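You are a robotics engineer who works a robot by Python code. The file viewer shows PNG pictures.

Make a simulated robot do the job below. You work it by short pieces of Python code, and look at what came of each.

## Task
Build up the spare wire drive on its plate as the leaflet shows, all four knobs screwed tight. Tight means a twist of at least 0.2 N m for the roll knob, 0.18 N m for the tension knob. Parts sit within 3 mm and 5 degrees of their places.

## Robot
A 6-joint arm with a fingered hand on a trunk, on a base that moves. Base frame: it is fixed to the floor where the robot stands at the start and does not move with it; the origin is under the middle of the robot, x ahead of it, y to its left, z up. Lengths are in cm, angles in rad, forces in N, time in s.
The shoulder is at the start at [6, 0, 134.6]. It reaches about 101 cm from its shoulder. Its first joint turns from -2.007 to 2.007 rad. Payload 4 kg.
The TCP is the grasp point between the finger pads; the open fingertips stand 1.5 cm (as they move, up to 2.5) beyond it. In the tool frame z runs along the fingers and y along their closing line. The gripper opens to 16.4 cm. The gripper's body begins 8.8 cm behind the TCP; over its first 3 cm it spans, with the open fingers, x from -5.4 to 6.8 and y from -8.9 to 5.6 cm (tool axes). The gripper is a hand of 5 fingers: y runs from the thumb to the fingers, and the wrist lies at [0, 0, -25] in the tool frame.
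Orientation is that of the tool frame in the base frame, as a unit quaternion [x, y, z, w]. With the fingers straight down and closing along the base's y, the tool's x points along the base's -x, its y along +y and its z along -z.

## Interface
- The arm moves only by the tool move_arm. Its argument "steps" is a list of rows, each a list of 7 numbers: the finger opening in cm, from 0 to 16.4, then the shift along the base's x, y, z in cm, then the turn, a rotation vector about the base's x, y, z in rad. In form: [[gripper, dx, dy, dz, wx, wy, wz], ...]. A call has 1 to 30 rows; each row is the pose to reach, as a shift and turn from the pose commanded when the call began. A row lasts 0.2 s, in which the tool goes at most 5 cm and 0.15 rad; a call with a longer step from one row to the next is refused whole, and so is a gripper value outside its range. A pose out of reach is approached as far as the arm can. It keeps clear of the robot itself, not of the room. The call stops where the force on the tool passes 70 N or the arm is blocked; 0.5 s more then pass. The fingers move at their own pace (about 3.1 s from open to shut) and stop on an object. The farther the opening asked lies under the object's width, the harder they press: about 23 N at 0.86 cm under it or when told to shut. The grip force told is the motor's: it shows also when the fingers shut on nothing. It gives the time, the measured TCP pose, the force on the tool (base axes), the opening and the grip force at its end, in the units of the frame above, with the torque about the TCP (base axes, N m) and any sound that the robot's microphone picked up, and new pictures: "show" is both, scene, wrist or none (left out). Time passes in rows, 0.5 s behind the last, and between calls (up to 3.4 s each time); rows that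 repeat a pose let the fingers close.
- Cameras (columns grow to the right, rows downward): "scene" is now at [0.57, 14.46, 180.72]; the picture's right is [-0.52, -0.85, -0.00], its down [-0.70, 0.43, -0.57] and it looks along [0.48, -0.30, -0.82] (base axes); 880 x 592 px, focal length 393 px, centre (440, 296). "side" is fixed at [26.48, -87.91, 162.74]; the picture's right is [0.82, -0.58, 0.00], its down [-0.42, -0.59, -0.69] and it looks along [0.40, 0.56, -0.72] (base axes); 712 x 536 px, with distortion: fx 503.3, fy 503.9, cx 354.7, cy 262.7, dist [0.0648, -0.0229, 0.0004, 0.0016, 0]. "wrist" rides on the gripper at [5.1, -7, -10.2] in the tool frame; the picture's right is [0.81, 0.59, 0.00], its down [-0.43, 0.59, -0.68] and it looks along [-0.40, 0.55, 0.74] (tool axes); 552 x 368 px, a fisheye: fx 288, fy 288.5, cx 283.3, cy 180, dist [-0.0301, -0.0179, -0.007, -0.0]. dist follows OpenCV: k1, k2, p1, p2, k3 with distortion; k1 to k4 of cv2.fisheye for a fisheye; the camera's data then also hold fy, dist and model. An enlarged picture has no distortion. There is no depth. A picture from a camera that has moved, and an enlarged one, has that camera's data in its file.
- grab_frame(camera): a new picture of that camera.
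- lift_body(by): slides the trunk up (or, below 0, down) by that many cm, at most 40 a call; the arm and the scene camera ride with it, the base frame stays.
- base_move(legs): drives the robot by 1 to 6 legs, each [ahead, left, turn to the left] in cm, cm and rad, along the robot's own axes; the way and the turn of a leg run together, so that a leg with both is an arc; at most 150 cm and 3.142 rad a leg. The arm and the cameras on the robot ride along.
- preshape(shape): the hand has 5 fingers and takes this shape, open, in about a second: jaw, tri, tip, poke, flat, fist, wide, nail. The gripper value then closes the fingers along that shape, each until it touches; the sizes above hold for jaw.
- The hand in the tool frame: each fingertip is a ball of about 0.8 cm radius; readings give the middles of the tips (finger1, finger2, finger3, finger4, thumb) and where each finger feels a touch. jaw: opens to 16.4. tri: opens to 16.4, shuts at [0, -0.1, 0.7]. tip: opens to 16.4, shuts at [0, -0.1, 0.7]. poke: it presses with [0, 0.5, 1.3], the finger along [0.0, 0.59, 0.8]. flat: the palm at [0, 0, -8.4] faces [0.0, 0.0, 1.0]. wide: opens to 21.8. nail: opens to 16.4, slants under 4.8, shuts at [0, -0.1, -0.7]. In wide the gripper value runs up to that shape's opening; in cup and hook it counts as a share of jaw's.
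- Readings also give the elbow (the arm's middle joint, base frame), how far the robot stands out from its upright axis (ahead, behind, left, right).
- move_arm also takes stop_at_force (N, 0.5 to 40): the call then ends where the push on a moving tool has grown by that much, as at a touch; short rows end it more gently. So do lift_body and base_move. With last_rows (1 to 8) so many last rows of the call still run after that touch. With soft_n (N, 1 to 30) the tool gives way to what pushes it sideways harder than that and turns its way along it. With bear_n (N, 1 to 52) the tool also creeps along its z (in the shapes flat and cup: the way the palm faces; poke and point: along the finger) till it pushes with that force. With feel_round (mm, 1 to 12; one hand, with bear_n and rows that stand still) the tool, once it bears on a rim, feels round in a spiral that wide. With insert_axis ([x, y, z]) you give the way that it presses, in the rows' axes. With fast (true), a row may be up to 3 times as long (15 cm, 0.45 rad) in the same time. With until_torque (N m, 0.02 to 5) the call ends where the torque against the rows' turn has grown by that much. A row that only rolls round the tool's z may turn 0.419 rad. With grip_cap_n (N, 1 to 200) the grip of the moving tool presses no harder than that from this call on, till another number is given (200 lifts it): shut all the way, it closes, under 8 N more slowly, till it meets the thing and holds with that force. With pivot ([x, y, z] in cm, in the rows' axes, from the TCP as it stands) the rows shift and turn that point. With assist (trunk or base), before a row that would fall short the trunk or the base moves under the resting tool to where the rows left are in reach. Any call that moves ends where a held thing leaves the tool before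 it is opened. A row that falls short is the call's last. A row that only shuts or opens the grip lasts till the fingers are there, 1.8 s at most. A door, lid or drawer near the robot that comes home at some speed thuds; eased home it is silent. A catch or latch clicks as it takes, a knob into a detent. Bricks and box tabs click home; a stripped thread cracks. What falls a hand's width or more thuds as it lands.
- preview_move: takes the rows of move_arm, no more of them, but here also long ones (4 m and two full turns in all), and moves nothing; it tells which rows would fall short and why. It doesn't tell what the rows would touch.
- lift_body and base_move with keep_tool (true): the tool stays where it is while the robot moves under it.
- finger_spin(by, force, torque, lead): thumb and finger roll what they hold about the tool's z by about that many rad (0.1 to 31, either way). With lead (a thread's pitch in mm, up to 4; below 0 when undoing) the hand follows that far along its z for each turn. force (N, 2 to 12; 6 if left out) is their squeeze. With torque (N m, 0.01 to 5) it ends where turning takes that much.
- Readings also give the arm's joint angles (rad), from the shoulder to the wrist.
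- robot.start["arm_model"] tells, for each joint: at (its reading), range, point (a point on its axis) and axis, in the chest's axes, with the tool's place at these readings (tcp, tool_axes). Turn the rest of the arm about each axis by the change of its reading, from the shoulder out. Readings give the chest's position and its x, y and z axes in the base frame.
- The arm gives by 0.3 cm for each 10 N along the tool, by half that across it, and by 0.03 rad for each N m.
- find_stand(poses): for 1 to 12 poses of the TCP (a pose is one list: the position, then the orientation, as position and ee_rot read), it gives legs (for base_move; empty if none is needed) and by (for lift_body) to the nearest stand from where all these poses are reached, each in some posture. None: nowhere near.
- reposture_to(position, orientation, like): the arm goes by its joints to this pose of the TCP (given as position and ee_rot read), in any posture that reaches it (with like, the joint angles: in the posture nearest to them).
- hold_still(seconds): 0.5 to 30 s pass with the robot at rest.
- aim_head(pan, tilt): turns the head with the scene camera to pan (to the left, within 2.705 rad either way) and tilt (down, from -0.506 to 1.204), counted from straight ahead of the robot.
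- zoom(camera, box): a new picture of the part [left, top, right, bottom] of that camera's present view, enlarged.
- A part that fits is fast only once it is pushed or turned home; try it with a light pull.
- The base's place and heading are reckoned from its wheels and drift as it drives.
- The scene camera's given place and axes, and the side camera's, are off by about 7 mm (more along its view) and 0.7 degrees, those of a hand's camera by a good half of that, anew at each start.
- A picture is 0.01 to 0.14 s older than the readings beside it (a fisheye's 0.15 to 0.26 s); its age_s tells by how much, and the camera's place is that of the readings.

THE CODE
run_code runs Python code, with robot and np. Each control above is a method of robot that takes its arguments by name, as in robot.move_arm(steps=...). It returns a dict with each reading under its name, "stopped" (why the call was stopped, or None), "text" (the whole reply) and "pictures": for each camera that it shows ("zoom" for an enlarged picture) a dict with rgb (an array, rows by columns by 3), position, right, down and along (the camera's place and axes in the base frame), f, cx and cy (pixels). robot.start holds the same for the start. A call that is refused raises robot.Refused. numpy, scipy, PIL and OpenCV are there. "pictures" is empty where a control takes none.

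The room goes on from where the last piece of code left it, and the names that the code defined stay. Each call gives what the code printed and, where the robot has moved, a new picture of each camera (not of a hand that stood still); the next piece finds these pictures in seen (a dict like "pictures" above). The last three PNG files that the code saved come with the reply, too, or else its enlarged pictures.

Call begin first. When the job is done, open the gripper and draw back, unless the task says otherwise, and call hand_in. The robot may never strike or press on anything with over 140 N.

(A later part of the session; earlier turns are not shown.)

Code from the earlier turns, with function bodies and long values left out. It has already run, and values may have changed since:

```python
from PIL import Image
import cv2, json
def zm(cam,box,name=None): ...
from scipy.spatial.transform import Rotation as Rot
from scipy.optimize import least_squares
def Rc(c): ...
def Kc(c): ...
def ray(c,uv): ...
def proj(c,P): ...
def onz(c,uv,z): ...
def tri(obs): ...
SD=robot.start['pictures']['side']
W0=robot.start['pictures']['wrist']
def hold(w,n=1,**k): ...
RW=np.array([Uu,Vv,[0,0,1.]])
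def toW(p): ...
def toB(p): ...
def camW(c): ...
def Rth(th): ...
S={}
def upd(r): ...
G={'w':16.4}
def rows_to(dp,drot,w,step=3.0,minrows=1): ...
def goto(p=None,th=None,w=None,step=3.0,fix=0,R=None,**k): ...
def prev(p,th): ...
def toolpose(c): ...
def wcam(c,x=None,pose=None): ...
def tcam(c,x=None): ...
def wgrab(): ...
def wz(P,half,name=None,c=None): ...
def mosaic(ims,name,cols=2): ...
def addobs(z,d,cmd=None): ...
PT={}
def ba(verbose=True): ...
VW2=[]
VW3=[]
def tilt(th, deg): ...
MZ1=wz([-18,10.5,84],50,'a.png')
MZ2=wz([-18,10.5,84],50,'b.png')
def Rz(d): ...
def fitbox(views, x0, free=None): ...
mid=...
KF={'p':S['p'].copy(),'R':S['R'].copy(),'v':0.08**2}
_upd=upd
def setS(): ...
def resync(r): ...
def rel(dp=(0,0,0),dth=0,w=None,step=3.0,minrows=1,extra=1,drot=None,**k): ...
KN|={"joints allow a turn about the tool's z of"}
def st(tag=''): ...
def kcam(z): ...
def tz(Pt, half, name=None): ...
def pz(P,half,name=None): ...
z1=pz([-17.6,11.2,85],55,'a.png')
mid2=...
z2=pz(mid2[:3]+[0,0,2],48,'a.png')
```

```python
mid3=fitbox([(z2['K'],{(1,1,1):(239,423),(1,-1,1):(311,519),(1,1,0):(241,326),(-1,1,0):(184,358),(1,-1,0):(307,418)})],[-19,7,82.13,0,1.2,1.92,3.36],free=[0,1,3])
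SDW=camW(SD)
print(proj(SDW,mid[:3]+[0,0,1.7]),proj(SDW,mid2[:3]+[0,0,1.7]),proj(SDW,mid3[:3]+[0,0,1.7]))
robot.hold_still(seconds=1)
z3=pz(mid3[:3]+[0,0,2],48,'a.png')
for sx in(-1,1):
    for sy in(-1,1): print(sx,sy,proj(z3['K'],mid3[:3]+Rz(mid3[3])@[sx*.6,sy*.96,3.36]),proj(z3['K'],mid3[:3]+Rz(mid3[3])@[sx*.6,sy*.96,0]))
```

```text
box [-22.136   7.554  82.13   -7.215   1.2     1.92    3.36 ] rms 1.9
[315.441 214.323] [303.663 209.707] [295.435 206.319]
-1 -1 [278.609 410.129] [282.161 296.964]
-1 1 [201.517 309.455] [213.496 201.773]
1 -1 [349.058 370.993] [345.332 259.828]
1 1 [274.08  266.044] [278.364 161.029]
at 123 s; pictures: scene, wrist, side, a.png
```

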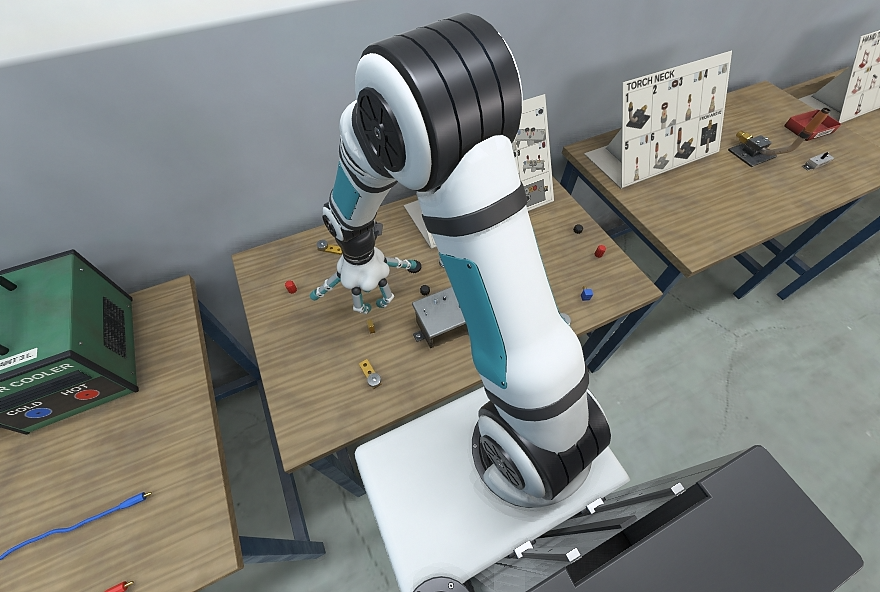

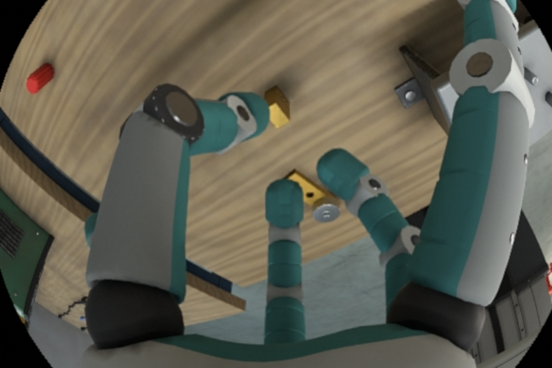

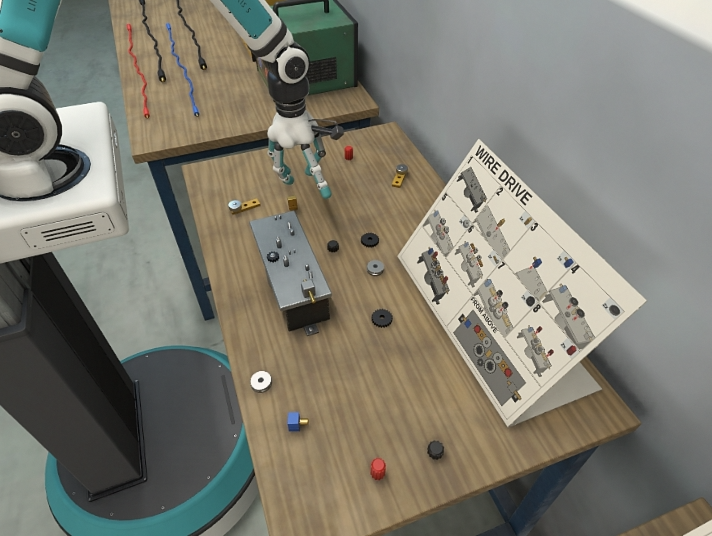

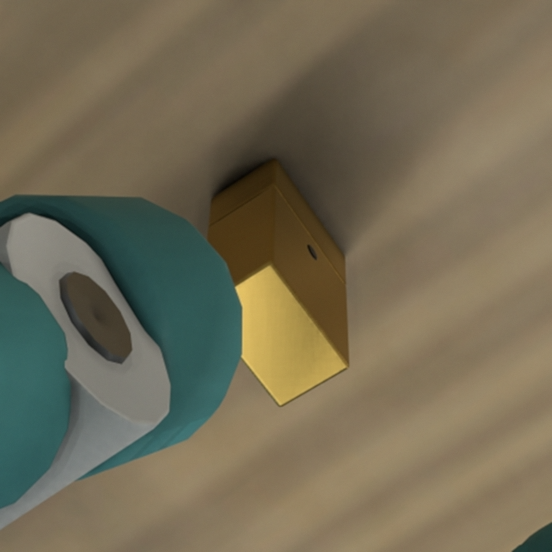

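```python
def drawpts(z,cam,pts,name=None,col=(255,0,0),img=None,lines=None):
    im=np.ascontiguousarray(z['rgb'].copy()) if img is None else img
    uv=np.atleast_2d(proj(cam,pts))
    for a in uv: cv2.circle(im,(int(round(a[0]*16)),int(round(a[1]*16))),20,col,-1,cv2.LINE_AA,4)
    if name: Image.fromarray(im).save(name)
    return im
def boxpts(x): return [x[:3]+Rz(x[3])@np.array([sx*x[4]/2,sy*x[5]/2,t*x[6]]) for sx in(-1,1) for sy in(-1,1) for t in (0,1)]
goto([mid3[0],mid3[1],88.2],450+mid3[3]); st()
z=pz(mid3[:3]+[0,0,2],55); drawpts(z,z['K'],boxpts(mid3),'a.png')
```

```text
p [-22.12   7.56  88.18] meas [-22.08   7.58  88.11] th 442.81 tilt [ 0.02 -0.01] w 3.25 gf 0.1 F [-0.2  0.6  0.1] T [-0.01  0.03 -0.01] stop None t 124.1
at 124 s; pictures: scene, wrist, side, a.png
```

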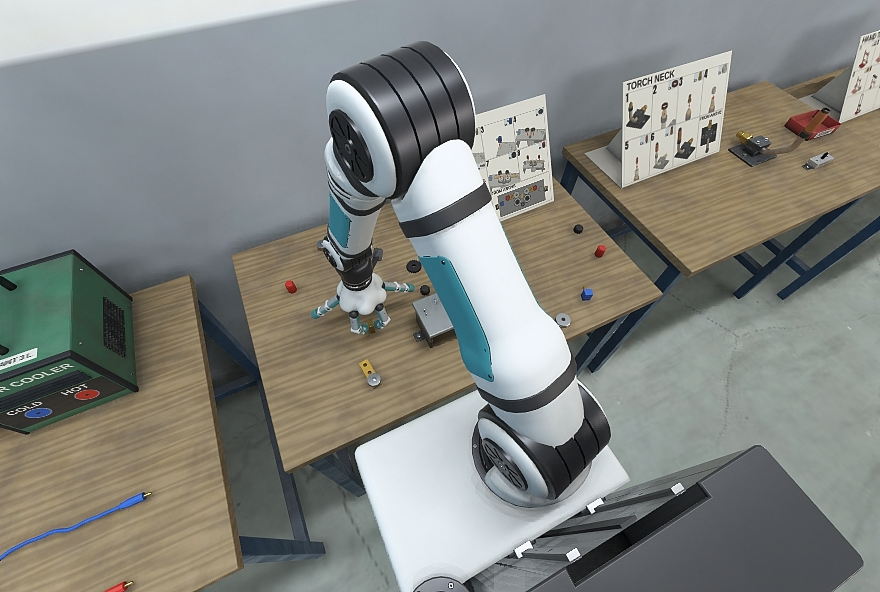

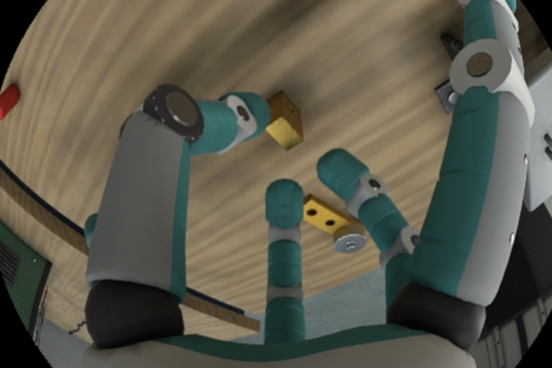

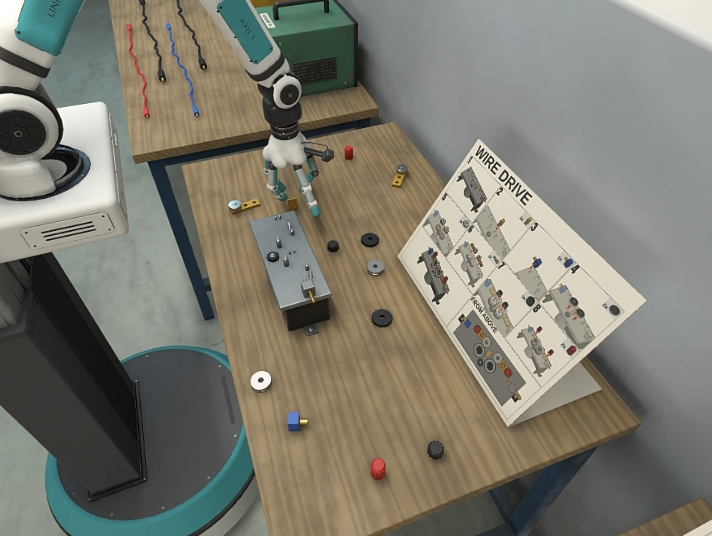

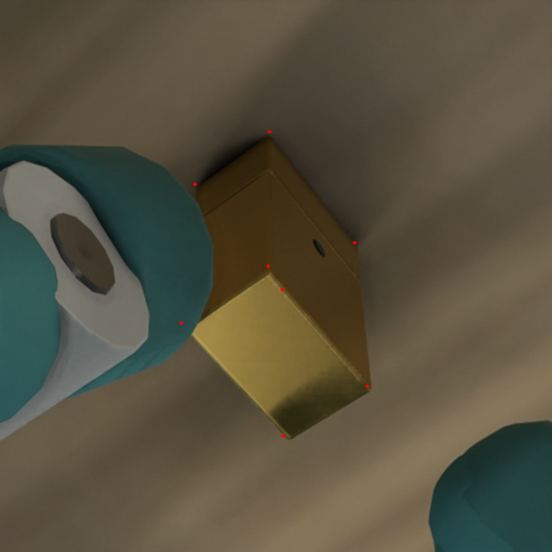

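```python
def grip(w,cap=None,n=3):
    k={} if cap is None else {'grip_cap_n':cap}
    return rel(w=w,minrows=n,extra=0,**k)
goto([mid3[0]-0.03,mid3[1]-0.03,85.25],step=1.0,stop_at_force=5); st()
grip(2.3); st()
grip(0.6,cap=12,n=5); st(); print(S['r']['text'])
rel([0,0,3],step=0.8); st()
z=tz([0,0,1.5],55,'a.png')
zm('side',[250,160,340,230],'b.png')
```

```text
p [-22.14   7.51  85.24] meas [-22.03   7.45  85.2 ] th 442.83 tilt [ 0.   -0.03] w 3.25 gf 0.1 F [ 0.1 -0.5  0.6] T [ 0.01 -0.01 -0.01] stop None t 125.8 
 p [-22.14   7.51  85.24] meas [-22.03   7.47  85.21] th 442.83 tilt [ 0.   -0.03] w 2.29 gf 0.0 F [-0.2 -0.1  0.5] T [0.01 0.01 0.01] stop None t 126.9 {'mean force': [-0.0, -0.3, 0.0]}
 p [-22.14   7.51  85.24] meas [-22.18   7.56  85.18] th 442.83 tilt [ 0.   -0.03] w 1.9 gf 12.6 F [-0.1  0.1 -0.3] T [-0.03 -0.02 -0.02] stop None t 128.8 {'mean force': [-0.1, -0.1, 0.0], 'touch': [None, [0.66, 0.92, 0.72], [-0.59, 0.95, 0.6], None, [0.0, -1.08, 0.66]]}
time_s: 128.8
position: [69.18, -2.97, 85.18]
ee_rot: [-0.562, 0.827, 0.001, -0.001]
force: [0.1, 0.1, -0.3]
mean force: [-0.08, 0.08, 0.04]
wrist_torque: [-0.01, 0.03, -0.02]
width: 1.9
gripper_force: 12.6
shape: tip
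fingertips: [[9.15, -2.97, 0.39], [1.0, 1.32, 0.7], [-1.08, 1.29, 0.66], [-9.67, -3.15, 0.22], [-0.05, -1.57, 0.6]]
touch: [-, [0.66, 0.92, 0.72], [-0.59, 0.95, 0.6], -, [0.0, -1.08, 0.66]]
joint angles: [-0.246, 0.689, 0.0, 2.07, 0.0, 0.384, -2.777]
elbow: [50.2, -2.58, 146.26]
joints allow a turn about the tool's z of: [5.76, -0.175]
trunk travel left (down, up): [-74.4, 24.6]
robot x, y, heading: [19.41, -1.03, -0.255]
stands out: [57.9, 34.7, 30.8, 30.8]
chest position: [19.36, -0.94, 121.73]
chest axes: [[0.9668, -0.2557, -0.0016], [0.2557, 0.9668, -0.0013], [0.0018, 0.0009, 1.0]]
head pan, tilt: [-0.449, 1.002]
 p [-22.14   7.53  88.23] meas [-22.13   7.59  88.2 ] th 442.85 tilt [ 0.02 -0.04] w 1.9 gf 12.3 F [-0.3 -0.7 -0.7] T [0.02 0.01 0.01] stop None t 130.1 {'touch': [None, [0.66, 0.95, 0.73], [-0.61, 0.84, 0.61], None, [-0.03, -1.07, 0.54]]}
at 130 s; pictures: scene, wrist, side, a.png, b.png
```

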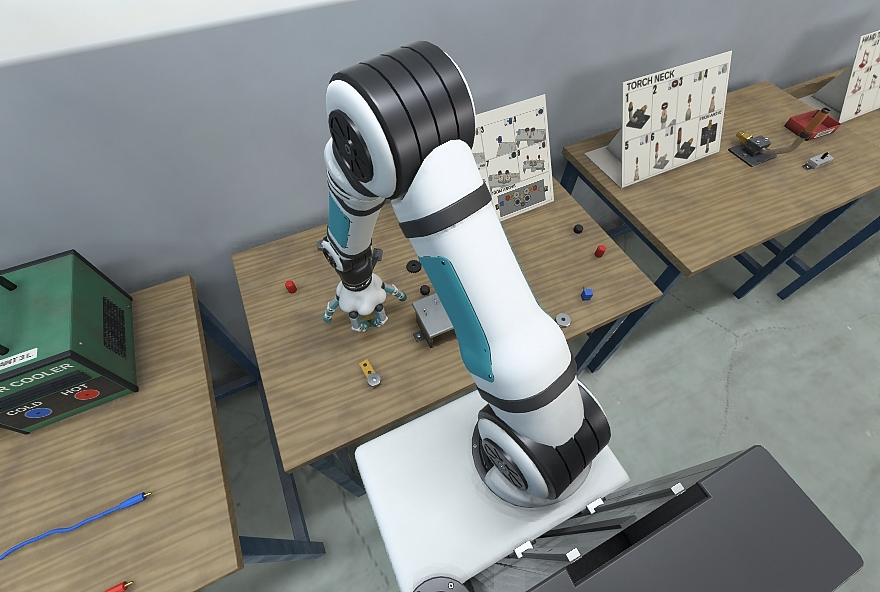

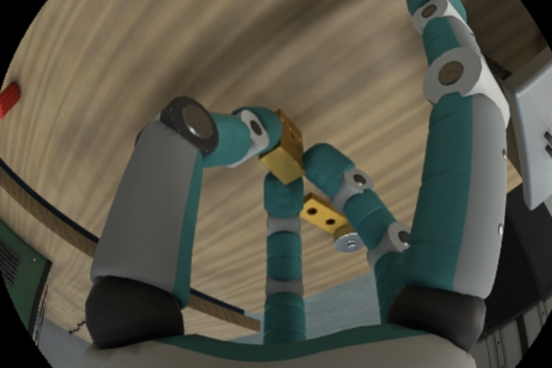

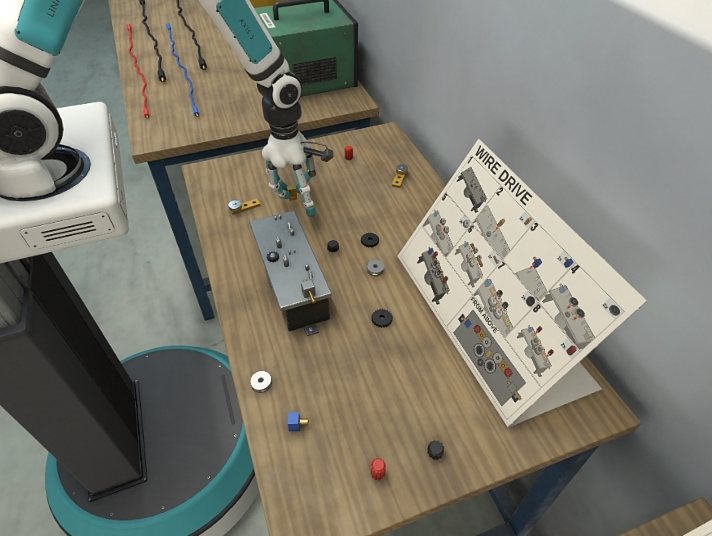

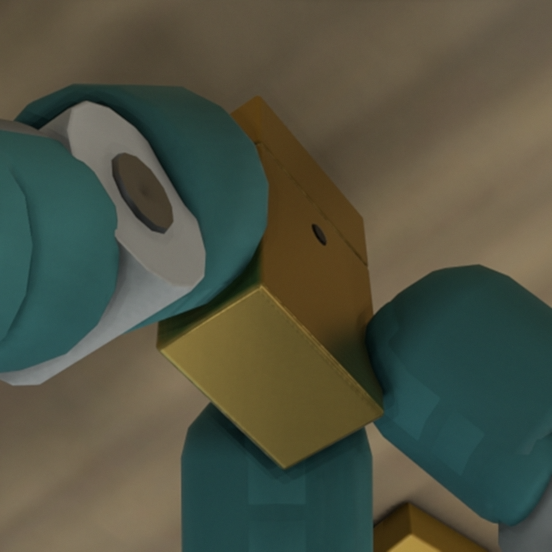

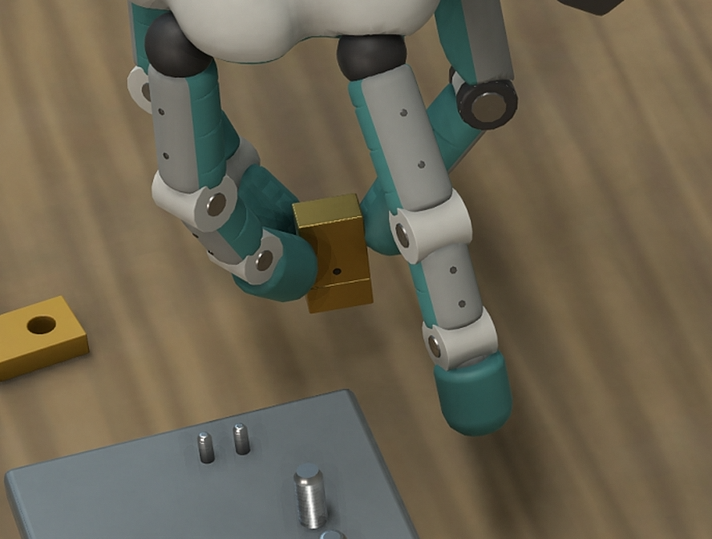

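```python
RH=Rth(270)
def hcam(z): return wcam(z,pose=(np.zeros(3),RH))
def fit6(cam,pairs,x0=None,tiltsd=None,zsd=None,name='fit'):
    M=np.array([p for p,_ in pairs],float);U=np.array([u for _,u in pairs],float); x0=np.zeros(6) if x0 is None else np.array(x0,float)
    def res(x):
        o=[((np.atleast_2d(proj(cam,x[:3]+Rot.from_euler('zyx',x[[5,4,3]],degrees=True).apply(M)))-U)/1.0).ravel()]
        if tiltsd: o.append((x[3:5]-x0[3:5])/tiltsd)
        if zsd: o.append([(x[2]-x0[2])/zsd])
        return np.concatenate(o)
    s=least_squares(res,x0); sd=np.sqrt(np.diag(np.linalg.pinv(s.jac.T@s.jac)))
    print(name,s.x,'sd',sd,'rms',np.sqrt((s.fun[:2*len(M)]**2).mean()).round(2)); return s.x
def boxpairs(d,dims): return [((sx*dims[0]/2,sy*dims[1]/2,t*dims[2]),uv) for (sx,sy,t),uv in d.items()]
dH={(-1,-1,1):(262,285),(1,-1,1):(157,347),(1,1,1):(285,469),(-1,1,1):(384,412),(-1,-1,0):(258,95),(-1,1,0):(364,220)}
print(S['r']['fingertips'])
fitbox([(hcam(z),dH)],[0,0,-3.1,0,1.2,1.92,3.36],free=[0,1,3,4,5,6])
fitbox([(z2['K'],{(1,1,1):(239,423),(1,-1,1):(311,519),(1,1,0):(241,326),(-1,1,0):(184,358),(1,-1,0):(307,418)})],mid3,free=[0,1,3,4,5,6])
fitbox([(wcam(MZ1),{(1,-1,1):(203,336),(-1,-1,1):(295,333),(-1,1,1):(299,462),(1,1,1):(214,465),(1,-1,0):(208,230),(-1,-1,0):(292,228)})],mid,free=[0,1,3,4,5,6])
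fitbox([(wcam(MZ2),{(-1,-1,1):(254,326),(-1,1,1):(401,341),(1,1,1):(386,422),(1,-1,1):(244,405),(-1,-1,0):(256,221),(-1,1,0):(387,237)})],mid,free=[0,1,3,4,5,6])
h=fit6(hcam(z),boxpairs(dH,(1.2,1.92,3.3)),[0,0,-3.1,0,0,0])
goto([None,None,100]); goto(None,270); st()
tgt=(PT['mF']+PT['mB'])/2
goto([tgt[0],tgt[1],100]); goto([tgt[0],tgt[1],96.8]); st(); print(S['r']['fingertips'])
z=tz([0,0,3],75,'a.png'); zm('side',[245,215,335,290],'b.png')
```

```text
[[8.84, -2.98, 0.51], [1.0, 1.32, 0.7], [-1.08, 1.29, 0.66], [-9.01, -2.92, 0.62], [-0.05, -1.57, 0.6]]
box [-0.077 -0.158 -3.1    1.311  1.174  1.917  3.367] rms 1.91
box [-22.115   7.538  82.13   -6.682   1.125   1.952   3.332] rms 1.4
box [-17.586  11.201  82.129  -4.402   1.2     1.909   3.395] rms 0.95
box [-17.665  11.148  82.129  -3.266   1.171   1.945   3.37 ] rms 0.59
fit [-0.068 -0.22  -3.012 -0.968 -0.466  0.878] sd [0.015 0.021 0.036 0.179 0.188 0.243] rms 1.15
 p [-22.19   7.53 100.  ] meas [-22.32   7.54 100.06] th 270.04 tilt [-0.01 -0.06] w 1.91 gf 11.5 F [-0.1 -0.3  0.1] T [0.   0.   0.02] stop None t 137.3 {'touch': [None, [0.65, 0.95, 0.6], [-0.57, 0.84, 0.59], None, [-0.05, -1.13, 0.57]]}
 p [ 0.49  1.4  96.78] meas [ 0.56  1.43 96.72] th 270.18 tilt [0.05 0.01] w 1.91 gf 11.7 F [-0.2  0.3 -0.6] T [-0.02  0.06 -0.04] stop None t 140.4 {'touch': [None, [0.56, 0.93, 0.57], [-0.59, 0.92, 0.62], None, [-0.02, -1.09, 0.59]]}
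[[8.84, -2.98, 0.51], [1.01, 1.2, 0.69], [-1.08, 1.29, 0.66], [-8.93, -2.84, 0.46], [-0.05, -1.57, 0.6]]
at 140 s; pictures: scene, wrist, side, a.png, b.png
```

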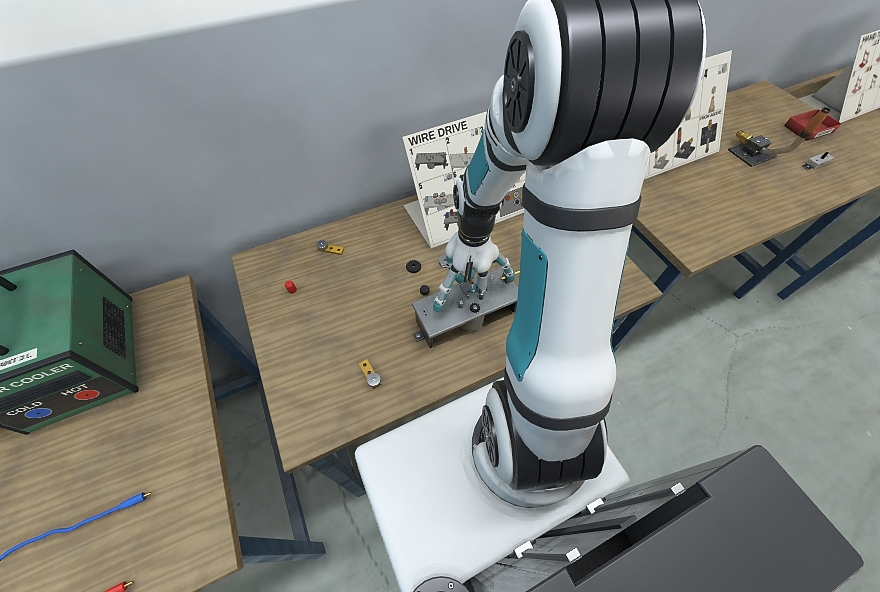

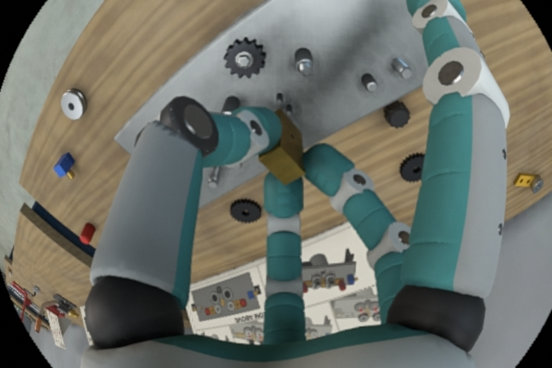

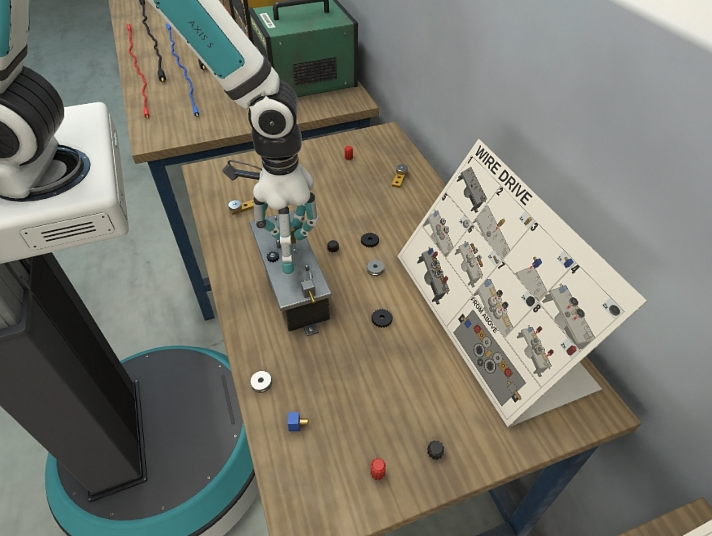

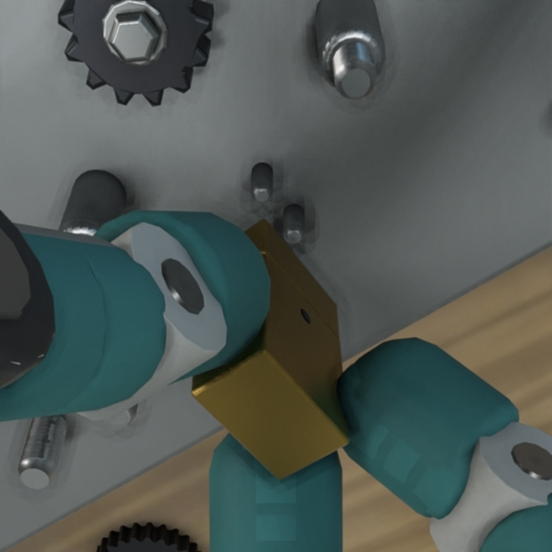

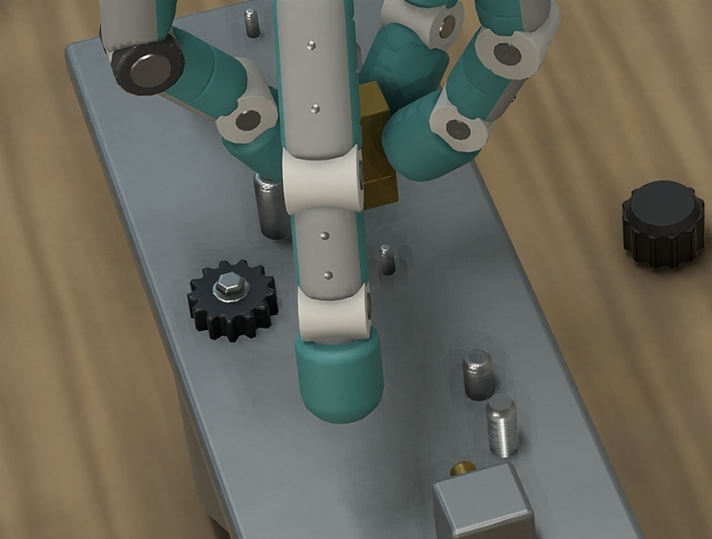

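```python
def loc(z,d,apply=True):
    p,R=z['pose']; ks=list(d); P=np.array([PT[k] for k in ks]);U=np.array([d[k] for k in ks],float)
    def res(e):
        c=wcam(z,pose=(p+e[:3],Rot.from_rotvec(e[3:]).as_matrix()@R))
        return np.r_[(np.atleast_2d(proj(c,P))-U).ravel()/0.9,e[:3]/0.08,e[3:]/0.002]
    s=least_squares(res,np.zeros(6),x_scale=[.1]*3+[.002]*3); e=s.x
    print('loc dp',e[:3],'deg',np.degrees(e[3:]),'rms',round(0.9*float(np.sqrt((s.fun[:2*len(ks)]**2).mean())),2))
    if apply:
        KF['p']=p+e[:3];KF['R']=Rot.from_rotvec(e[3:]).as_matrix()@R;KF['v']=0.015**2; S['p'],S['R']=S['mp'],S['mR']; setS()
    return e
def partW(h):
    A=S['R']@RH.T; return S['p']+A@h[:3], A@Rot.from_euler('zyx',h[[5,4,3]],degrees=True).as_matrix()
def align(h,P,yaw=None,lvl=1.0,**k):
    # move so that the held part's origin gets to P, upright (share lvl), with the given yaw
    pw,Rw=partW(h); rv=Rot.from_matrix(Rw).as_euler('zyx',degrees=True)
    a=np.cross(Rw[:,2],[0,0,1.])*lvl; D=Rot.from_rotvec(a).as_matrix()
    if yaw is not None:
        x=(D@Rw)[:,0]; dy=(yaw-np.degrees(np.arctan2(x[1],x[0]))+180)%360-180; D=Rz(dy)@D
    P=np.array([pw[i] if P[i] is None else P[i] for i in range(3)],float)
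    newp=P-D@(pw-S['p'])
    return rel(newp-S['p'],drot=Rot.from_matrix(D).as_rotvec(),**k)
def pst(h):
    pw,Rw=partW(h); print('part at',pw,'yaw %.2f'%np.degrees(np.arctan2(Rw[1,0],Rw[0,0])),'lean',np.degrees(Rw[:2,2]))
loc(z,dict(hex=(130,39),shL=(356,82),mF=(262,195),mB=(293,236),stR=(35,479)))
MD=(1.18,1.94,3.37)
h1=fit6(hcam(z),boxpairs({(-1,-1,1):(265,347),(1,-1,1):(193,391),(1,1,1):(280,480),(-1,1,1):(351,440),(-1,-1,0):(263,219),(-1,1,0):(338,308)},MD),[0,0,-3.1,0,0,0],tiltsd=1.0,zsd=0.07)
PY=np.degrees(np.arctan2(*(PT['stR']-PT['stL'])[[1,0]])); print('plate yaw',PY)
pst(h1)
align(h1,[tgt[0],tgt[1],91.9],PY,lvl=0.7,step=1); st(); pst(h1)
z=tz([0,0,3],75,'a.png'); zm('side',[245,215,335,290],'b.png')
```

```text
loc dp [ 0.053  0.042 -0.042] deg [ 0.05  -0.018 -0.072] rms 0.86
fit [-0.048 -0.167 -3.054  0.466 -1.035  0.415] sd [0.018 0.026 0.041 0.241 0.247 0.342] rms 0.88
plate yaw -0.41755353019461355
part at [ 0.496  1.281 93.681] yaw 0.52 lean [-1.097 -0.523]
 p [ 0.55  1.58 94.96] meas [ 0.58  1.59 95.04] th 269.16 tilt [-0.69 -0.3 ] w 1.91 gf 11.9 F [ 0.3 -0.  -0.9] T [-0.01 -0.   -0.03] stop None t 141.3 {'touch': [None, [0.58, 0.94, 0.58], [-0.59, 0.78, 0.62], None, [0.03, -1.15, 0.64]]}
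part at [ 0.461  1.394 91.904] yaw -0.43 lean [-0.347 -0.152]
at 141 s; pictures: scene, wrist, side, a.png, b.png
```

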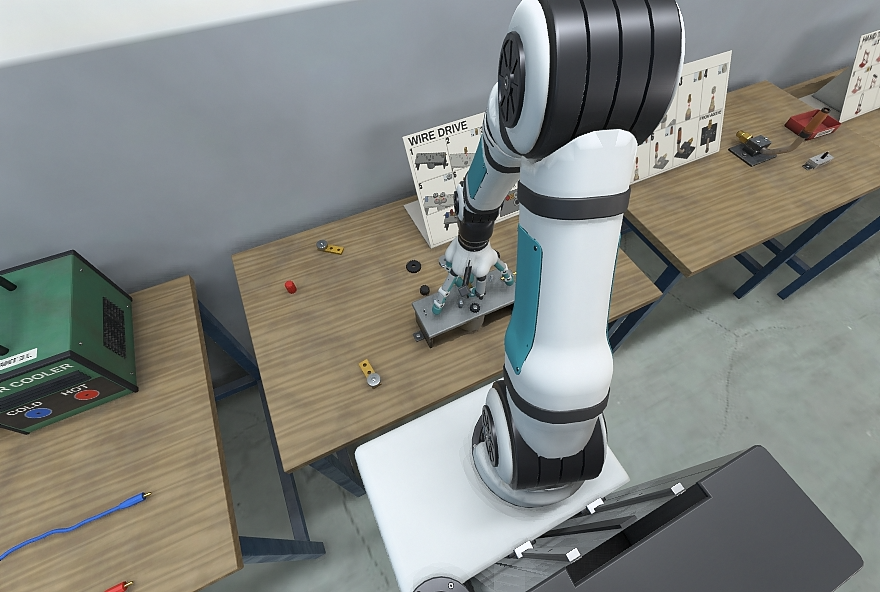

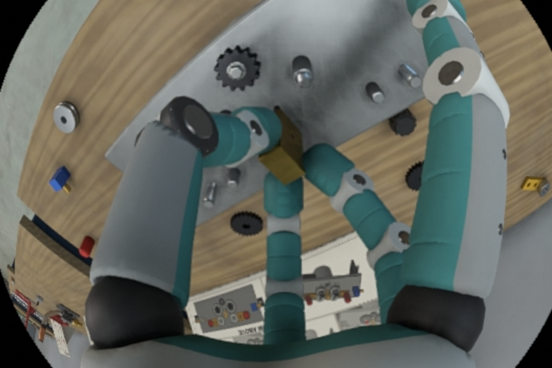

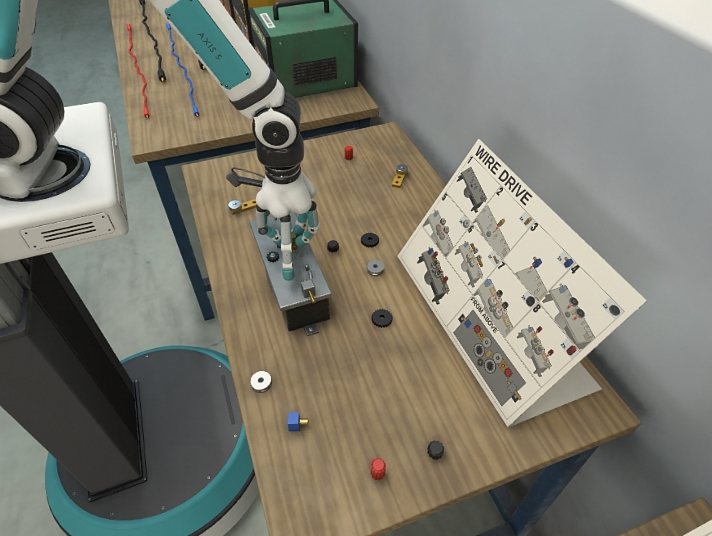

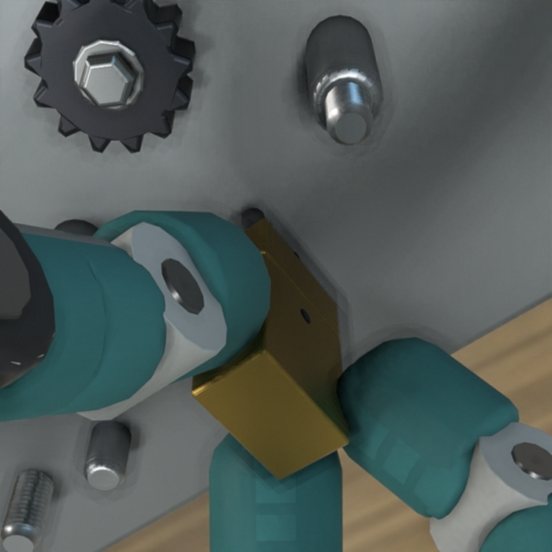

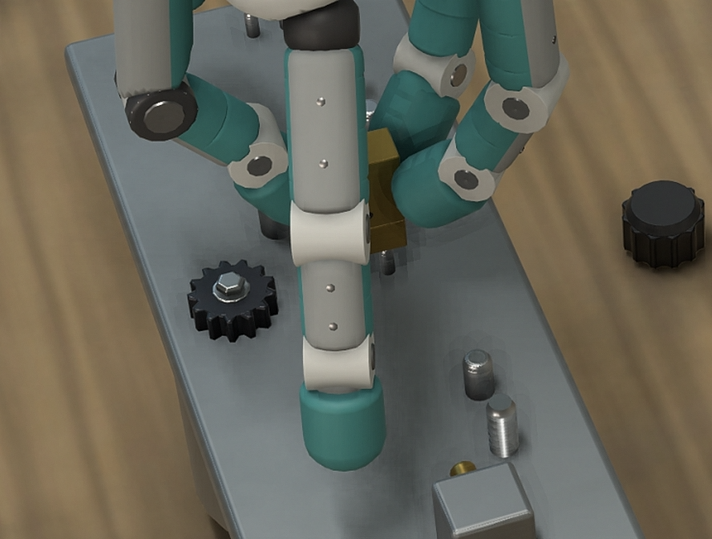

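```python
loc(z,dict(hex=(106,83),shL=(351,129),pvR=(104,477),stR=(17,542))); pst(h1)
align(h1,[tgt[0],tgt[1],91.6],PY,lvl=0); pst(h1)
def meanF():
    r=S['r']; return RW@np.array(r.get('mean force',r['force']),float)
def creep(h,zmin,dz=0.15,fmax=4,verbose=True):
    # small steps down, no resync, ends at a vertical push of fmax
    while True:
        pw=partW(h)[0] if h is not None else S['p']
        if pw[2]<=zmin+0.01: return False
        rel([0,0,-min(dz,pw[2]-zmin)],extra=3); F=meanF(); pw=partW(h)[0] if h is not None else S['p']
        if verbose: print('z %.2f'%pw[2],'meas',S['mp'].round(2),'F',F.round(1),'T',S['T'].round(2),'w',S['w'],{k:v for k,v in S['r'].items() if k not in KN and k not in('touch','mean force')} or '',S['r']['stopped'] or '')
        if F[2]>fmax or np.linalg.norm(F[:2])>fmax*1.5 or S['r']['stopped']: return True
creep(h1,90.1)
z=tz([0,0,3],75,'a.png'); zm('side',[245,215,335,290],'b.png')
```

```text
loc dp [-0.063 -0.05   0.105] deg [ 0.063 -0.136 -0.006] rms 0.9
part at [ 0.406  1.348 92.008] yaw -0.44 lean [-0.483 -0.215]
part at [ 0.458  1.394 91.601] yaw -0.43 lean [-0.491 -0.212]
z 91.45 meas [ 0.48  1.7  94.44] F [ 0.  -0.  -0.4] T [-0.01 -0.02  0.01] w 1.91  
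z 91.29 meas [ 0.63  1.56 94.27] F [-0.1  0.2 -0.3] T [0.02 0.01 0.03] w 1.91  
z 91.14 meas [ 0.53  1.56 94.22] F [-0.1 -0.1 -0.3] T [ 0.01  0.02 -0.01] w 1.91  
z 91.00 meas [ 0.61  1.58 94.13] F [ 0.1 -0.4 -0.8] T [0.   0.   0.03] w 1.91  
z 90.84 meas [ 0.47  1.48 93.76] F [ 0.5 -0.3 -0.2] T [-0.01 -0.03 -0.01] w 1.91  
z 90.69 meas [ 0.61  1.56 93.81] F [ 0.2 -0.2 -0.5] T [-0.02  0.01  0.01] w 1.91  
z 90.56 meas [ 0.56  1.49 93.75] F [-0.   0.5  0.6] T [ 0.01 -0.01  0.  ] w 1.91  
z 90.41 meas [ 0.57  1.49 93.71] F [-1.5 -1.   4. ] T [ 0.03 -0.    0.03] w 1.91 {'heard': 'snap'}
at 149 s; pictures: scene, wrist, side, a.png, b.png
```

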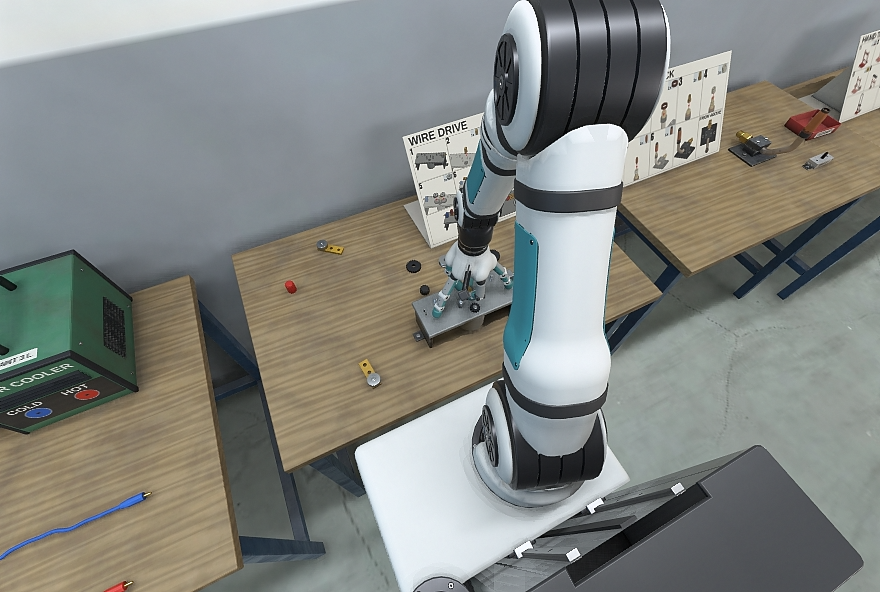

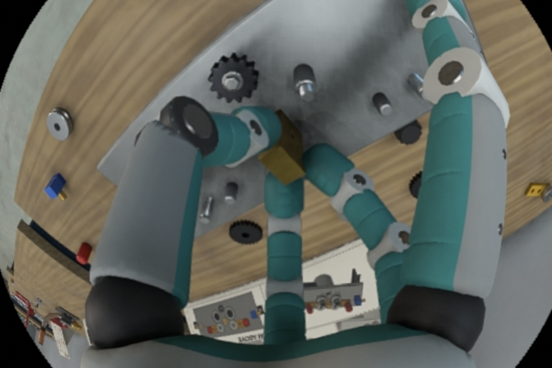

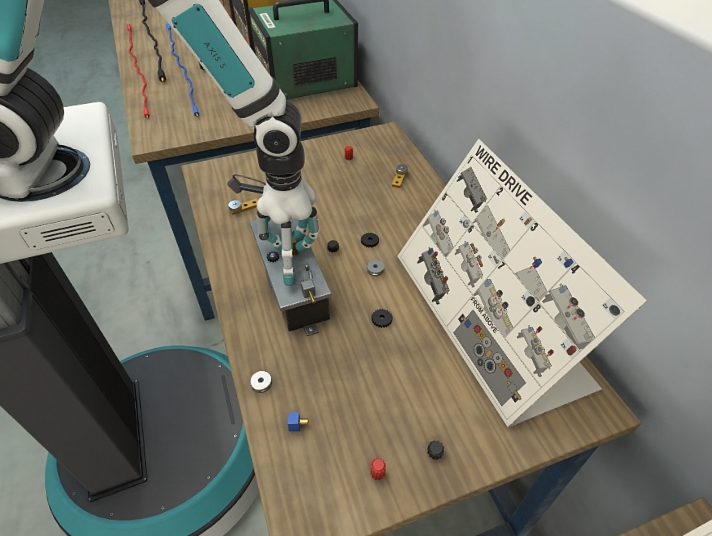

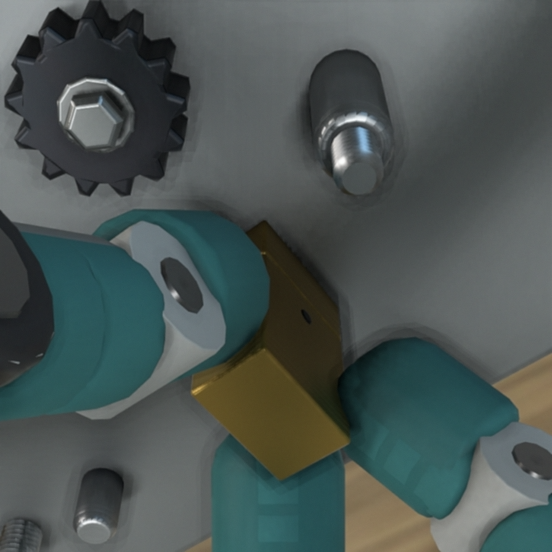

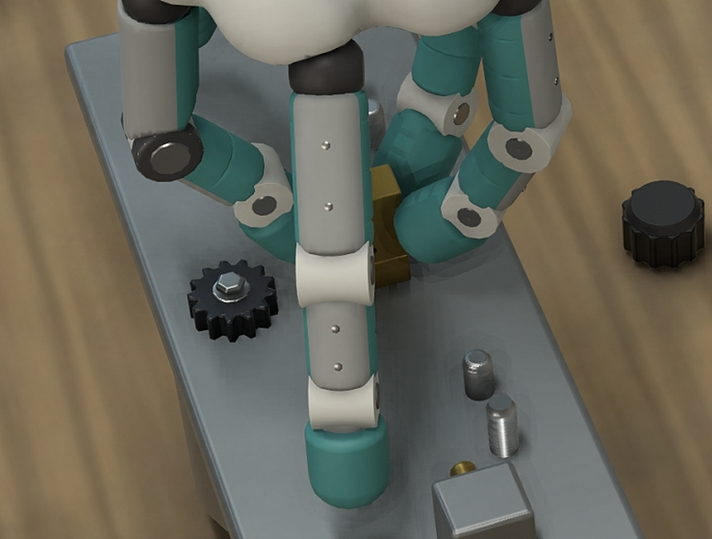

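```python
rel([0,0,-0.08],extra=3); print(meanF())
rel([0,0,0.33],extra=3); print(meanF()); st()
rel([0,0,-0.1],extra=3); print(meanF())
grip(3.0); st(); print(S['r']['fingertips'])
rel([0,0,3],step=1); rel([0,0,3],w=5); st()
z=pz([0.46,1.4,92],60,'a.png')
print(toW([40.856,-50.438,85]))
goto([31,-8,100],300,w=6); goto([31,-8,93],300); st()
BZ1=pz([31,-8,84],50,'b.png')
goto(None,380); BZ2=pz([31,-8,84],50,'c.png'); st()
```

```text
[ 0.399 -2.179  4.57 ]
[-1.026 -1.981 -0.09 ]
 p [ 0.55  1.56 93.72] meas [ 0.57  1.5  93.77] th 269.09 tilt [-0.48 -0.26] w 1.88 gf 11.9 F [-1.8 -1.3  0.1] T [-0.01  0.01 -0.05] stop None t 150.8 {'mean force': [-1.0, -2.0, -0.1], 'touch': [None, [0.67, 0.88, 0.61], [-0.64, 0.83, 0.57], None, [-0.01, -1.14, 0.61]]}
[ 0.2   -2.965  1.38 ]
 p [ 0.55  1.56 93.62] meas [ 0.52  1.61 93.5 ] th 269.09 tilt [-0.48 -0.26] w 3.07 gf 0.1 F [0.1 0.2 0.4] T [-0.02  0.    0.02] stop None t 153.6 {'mean force': [0.0, -0.8, 0.6]}
[[11.34, -3.66, -1.02], [1.33, 1.95, 0.68], [-1.44, 1.79, 0.65], [-11.18, -3.58, -1.0], [0.03, -2.33, 0.65]]
 p [ 0.53  1.57 99.61] meas [ 0.43  1.62 99.57] th 269.07 tilt [-0.46 -0.26] w 5.09 gf 0.0 F [-0.1  0.4 -1.1] T [ 0.    0.02 -0.01] stop None t 155.5 
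[30.87  -7.956 85.   ]
 p [30.95 -7.99 92.98] meas [30.84 -7.98 92.94] th 300.07 tilt [-0.05  0.06] w 6.08 gf 0.0 F [ 0.4 -0.3 -0.7] T [ 0.01  0.02 -0.02] stop None t 159.6 
 p [30.92 -7.99 92.98] meas [30.86 -7.99 92.99] th 380.04 tilt [-0. -0.] w 6.08 gf 0.0 F [-0.2  0.7 -1.1] T [-0.04 -0.    0.01] stop None t 162.0
at 162 s; pictures: scene, wrist, side, a.png, b.png, c.png
```

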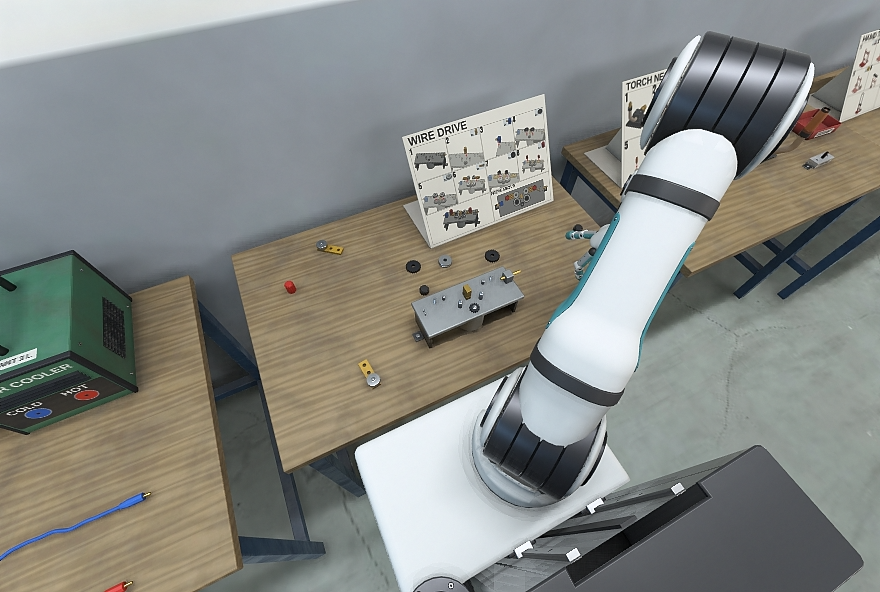

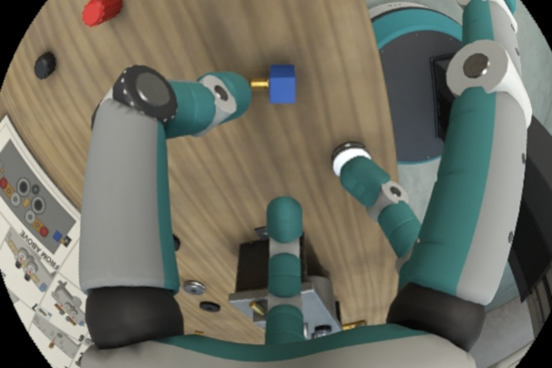

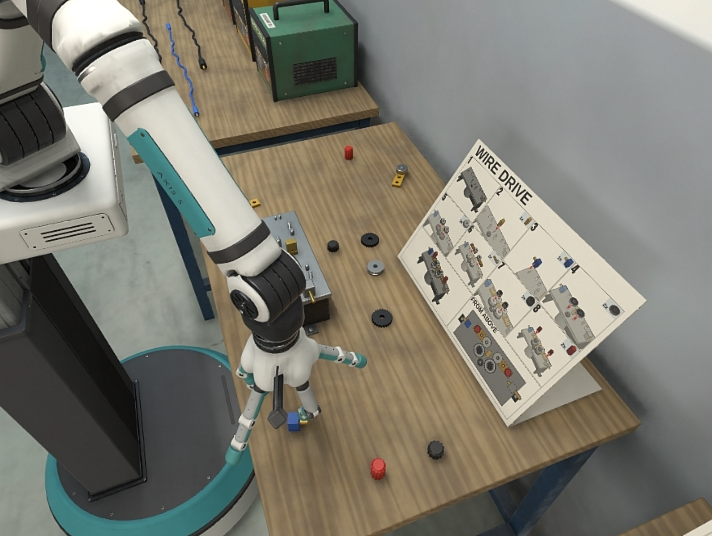

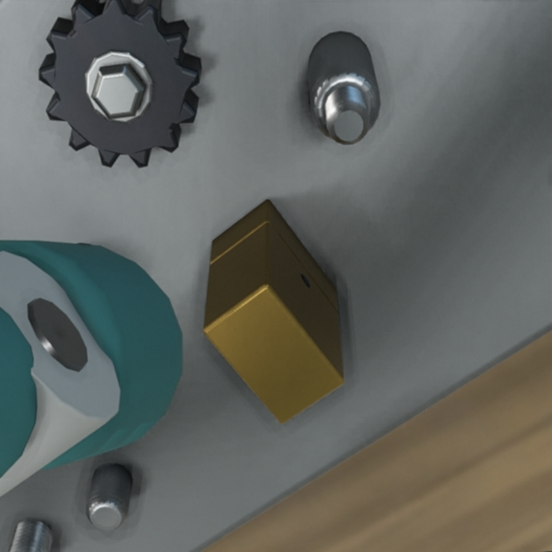

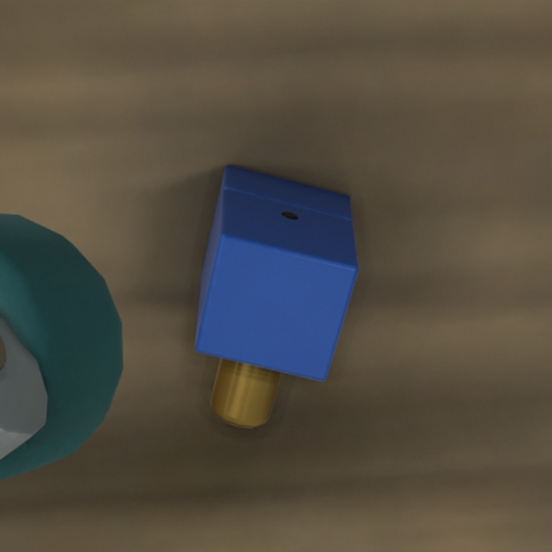

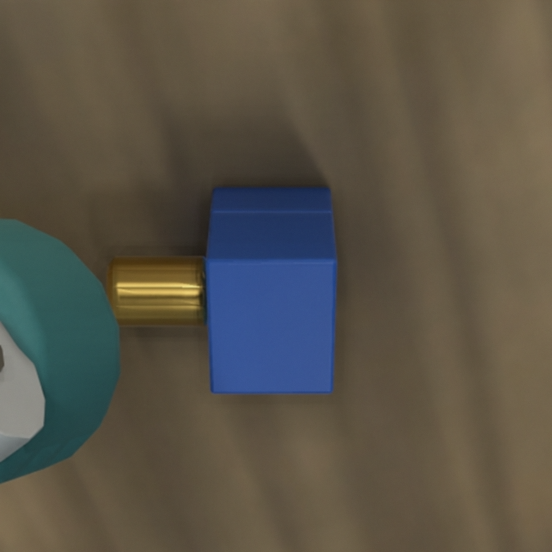

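```python
b1={(1,1,1):(222,235),(1,-1,1):(358,266),(-1,-1,1):(326,381),(-1,1,1):(195,350),(1,1,0):(227,164),(1,-1,0):(349,195)}
b2={(-1,1,1):(206,259),(1,1,1):(336,260),(1,-1,1):(332,393),(-1,-1,1):(211,393),(-1,1,0):(214,188),(1,1,0):(330,188)}
bl=fitbox([(BZ1['K'],b1),(BZ2['K'],b2)],[31,-8,82.2,-106,2,2.2,3])
fitbox([(BZ1['K'],b1)],bl,free=[0,1,3,4,5,6]);fitbox([(BZ2['K'],b2)],bl,free=[0,1,3,4,5,6])
src=np.float32([(155,246),(733,115),(745,359),(178,494)]);dst=np.float32([(-12.3,4.9),(12.3,4.9),(12.3,-4.9),(-12.3,-4.9)])
Hh=cv2.getPerspectiveTransform(src,dst)
for n,pts_ in dict(blue=[(181,320),(223,310),(227,360),(186,370)],pv=[(332,271),(570,215)],red=[(280,283),(621,204)],sh=[(395,345),(519,314)],mid=[(454,282)],roll=[(389,257),(513,229)],pin=[(460,376)],arm=[(251,263),(256,317),(644,172),(648,225)]).items():
    print(n,cv2.perspectiveTransform(np.float32([pts_]),Hh)[0].round(2).tolist())
print({k:(v-[0.46,0.45,0]).round(2).tolist() for k,v in PT.items()})
```

```text
box [  30.927   -7.982   81.841 -107.277    1.792    1.921    2.729] rms 6.18
box [  30.999   -8.09    81.841 -109.92     1.738    1.931    2.716] rms 0.78
box [  30.848   -7.889   81.841 -106.307    1.785    1.993    2.738] rms 0.3
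blue [[-11.520000457763672, 1.840000033378601], [-9.760000228881836, 1.8600000143051147], [-9.779999732971191, -0.10999999940395355], [-11.5, -0.12999999523162842]]
pv [[-5.119999885559082, 2.4000000953674316], [5.070000171661377, 2.450000047683716]]
red [[-7.309999942779541, 2.390000104904175], [7.269999980926514, 2.4200000762939453]]
sh [[-2.7200000286102295, -1.0499999523162842], [2.619999885559082, -0.9700000286102295]]
mid [[-0.03999999910593033, 0.8799999952316284]]
roll [[-2.700000047683716, 2.430000066757202], [2.5999999046325684, 2.4100000858306885]]
pin [[-0.07000000029802322, -2.880000114440918]]
arm [[-8.4399995803833, 3.4200000762939453], [-8.420000076293945, 1.2899999618530273], [8.34000015258789, 3.4700000286102295], [8.380000114440918, 1.350000023841858]]
{'hex': [-0.02, -2.92, 91.55], 'mB': [0.0, 1.45, 91.29], 'mF': [-0.0, 0.44, 91.29], 'shL': [-2.73, -0.95, 93.27], 'shR': [2.71, -0.98, 93.26], 'bB': [-10.83, 1.52, 91.31], 'bF': [-10.83, 0.51, 91.32], 'pvL': [-5.21, 2.55, 91.7], 'pvR': [5.24, 2.47, 91.71], 'stL': [-7.4, 2.56, 92.23], 'stR': [7.47, 2.45, 92.19]}
at 162 s; pictures: none, as the robot has not moved
```

```python
robot.hold_still(seconds=1)
z=pz([31,-8,84],50,'a.png'); print(z['f'],z['cx'],z['cy'],BZ2['f'],BZ2['cx'],BZ2['cy'],z['age_s'])
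print(toolpose(BZ1)[0],BZ1['pose'][0],np.degrees(Rot.from_matrix(toolpose(BZ1)[1]@BZ1['pose'][1].T).as_rotvec()))
print(toolpose(BZ2)[0],BZ2['pose'][0],np.degrees(Rot.from_matrix(toolpose(BZ2)[1]@BZ2['pose'][1].T).as_rotvec()))
```

```text
1359.9 274.2 764.7 1359.9 274.2 764.7 0.212
[30.907 -8.06  92.97 ] [30.947 -7.994 92.981] [0.019 0.082 0.124]
[30.861 -7.904 93.034] [30.922 -7.992 92.983] [0.033 0.088 0.153]
at 163 s; pictures: scene, wrist, side, a.png
```

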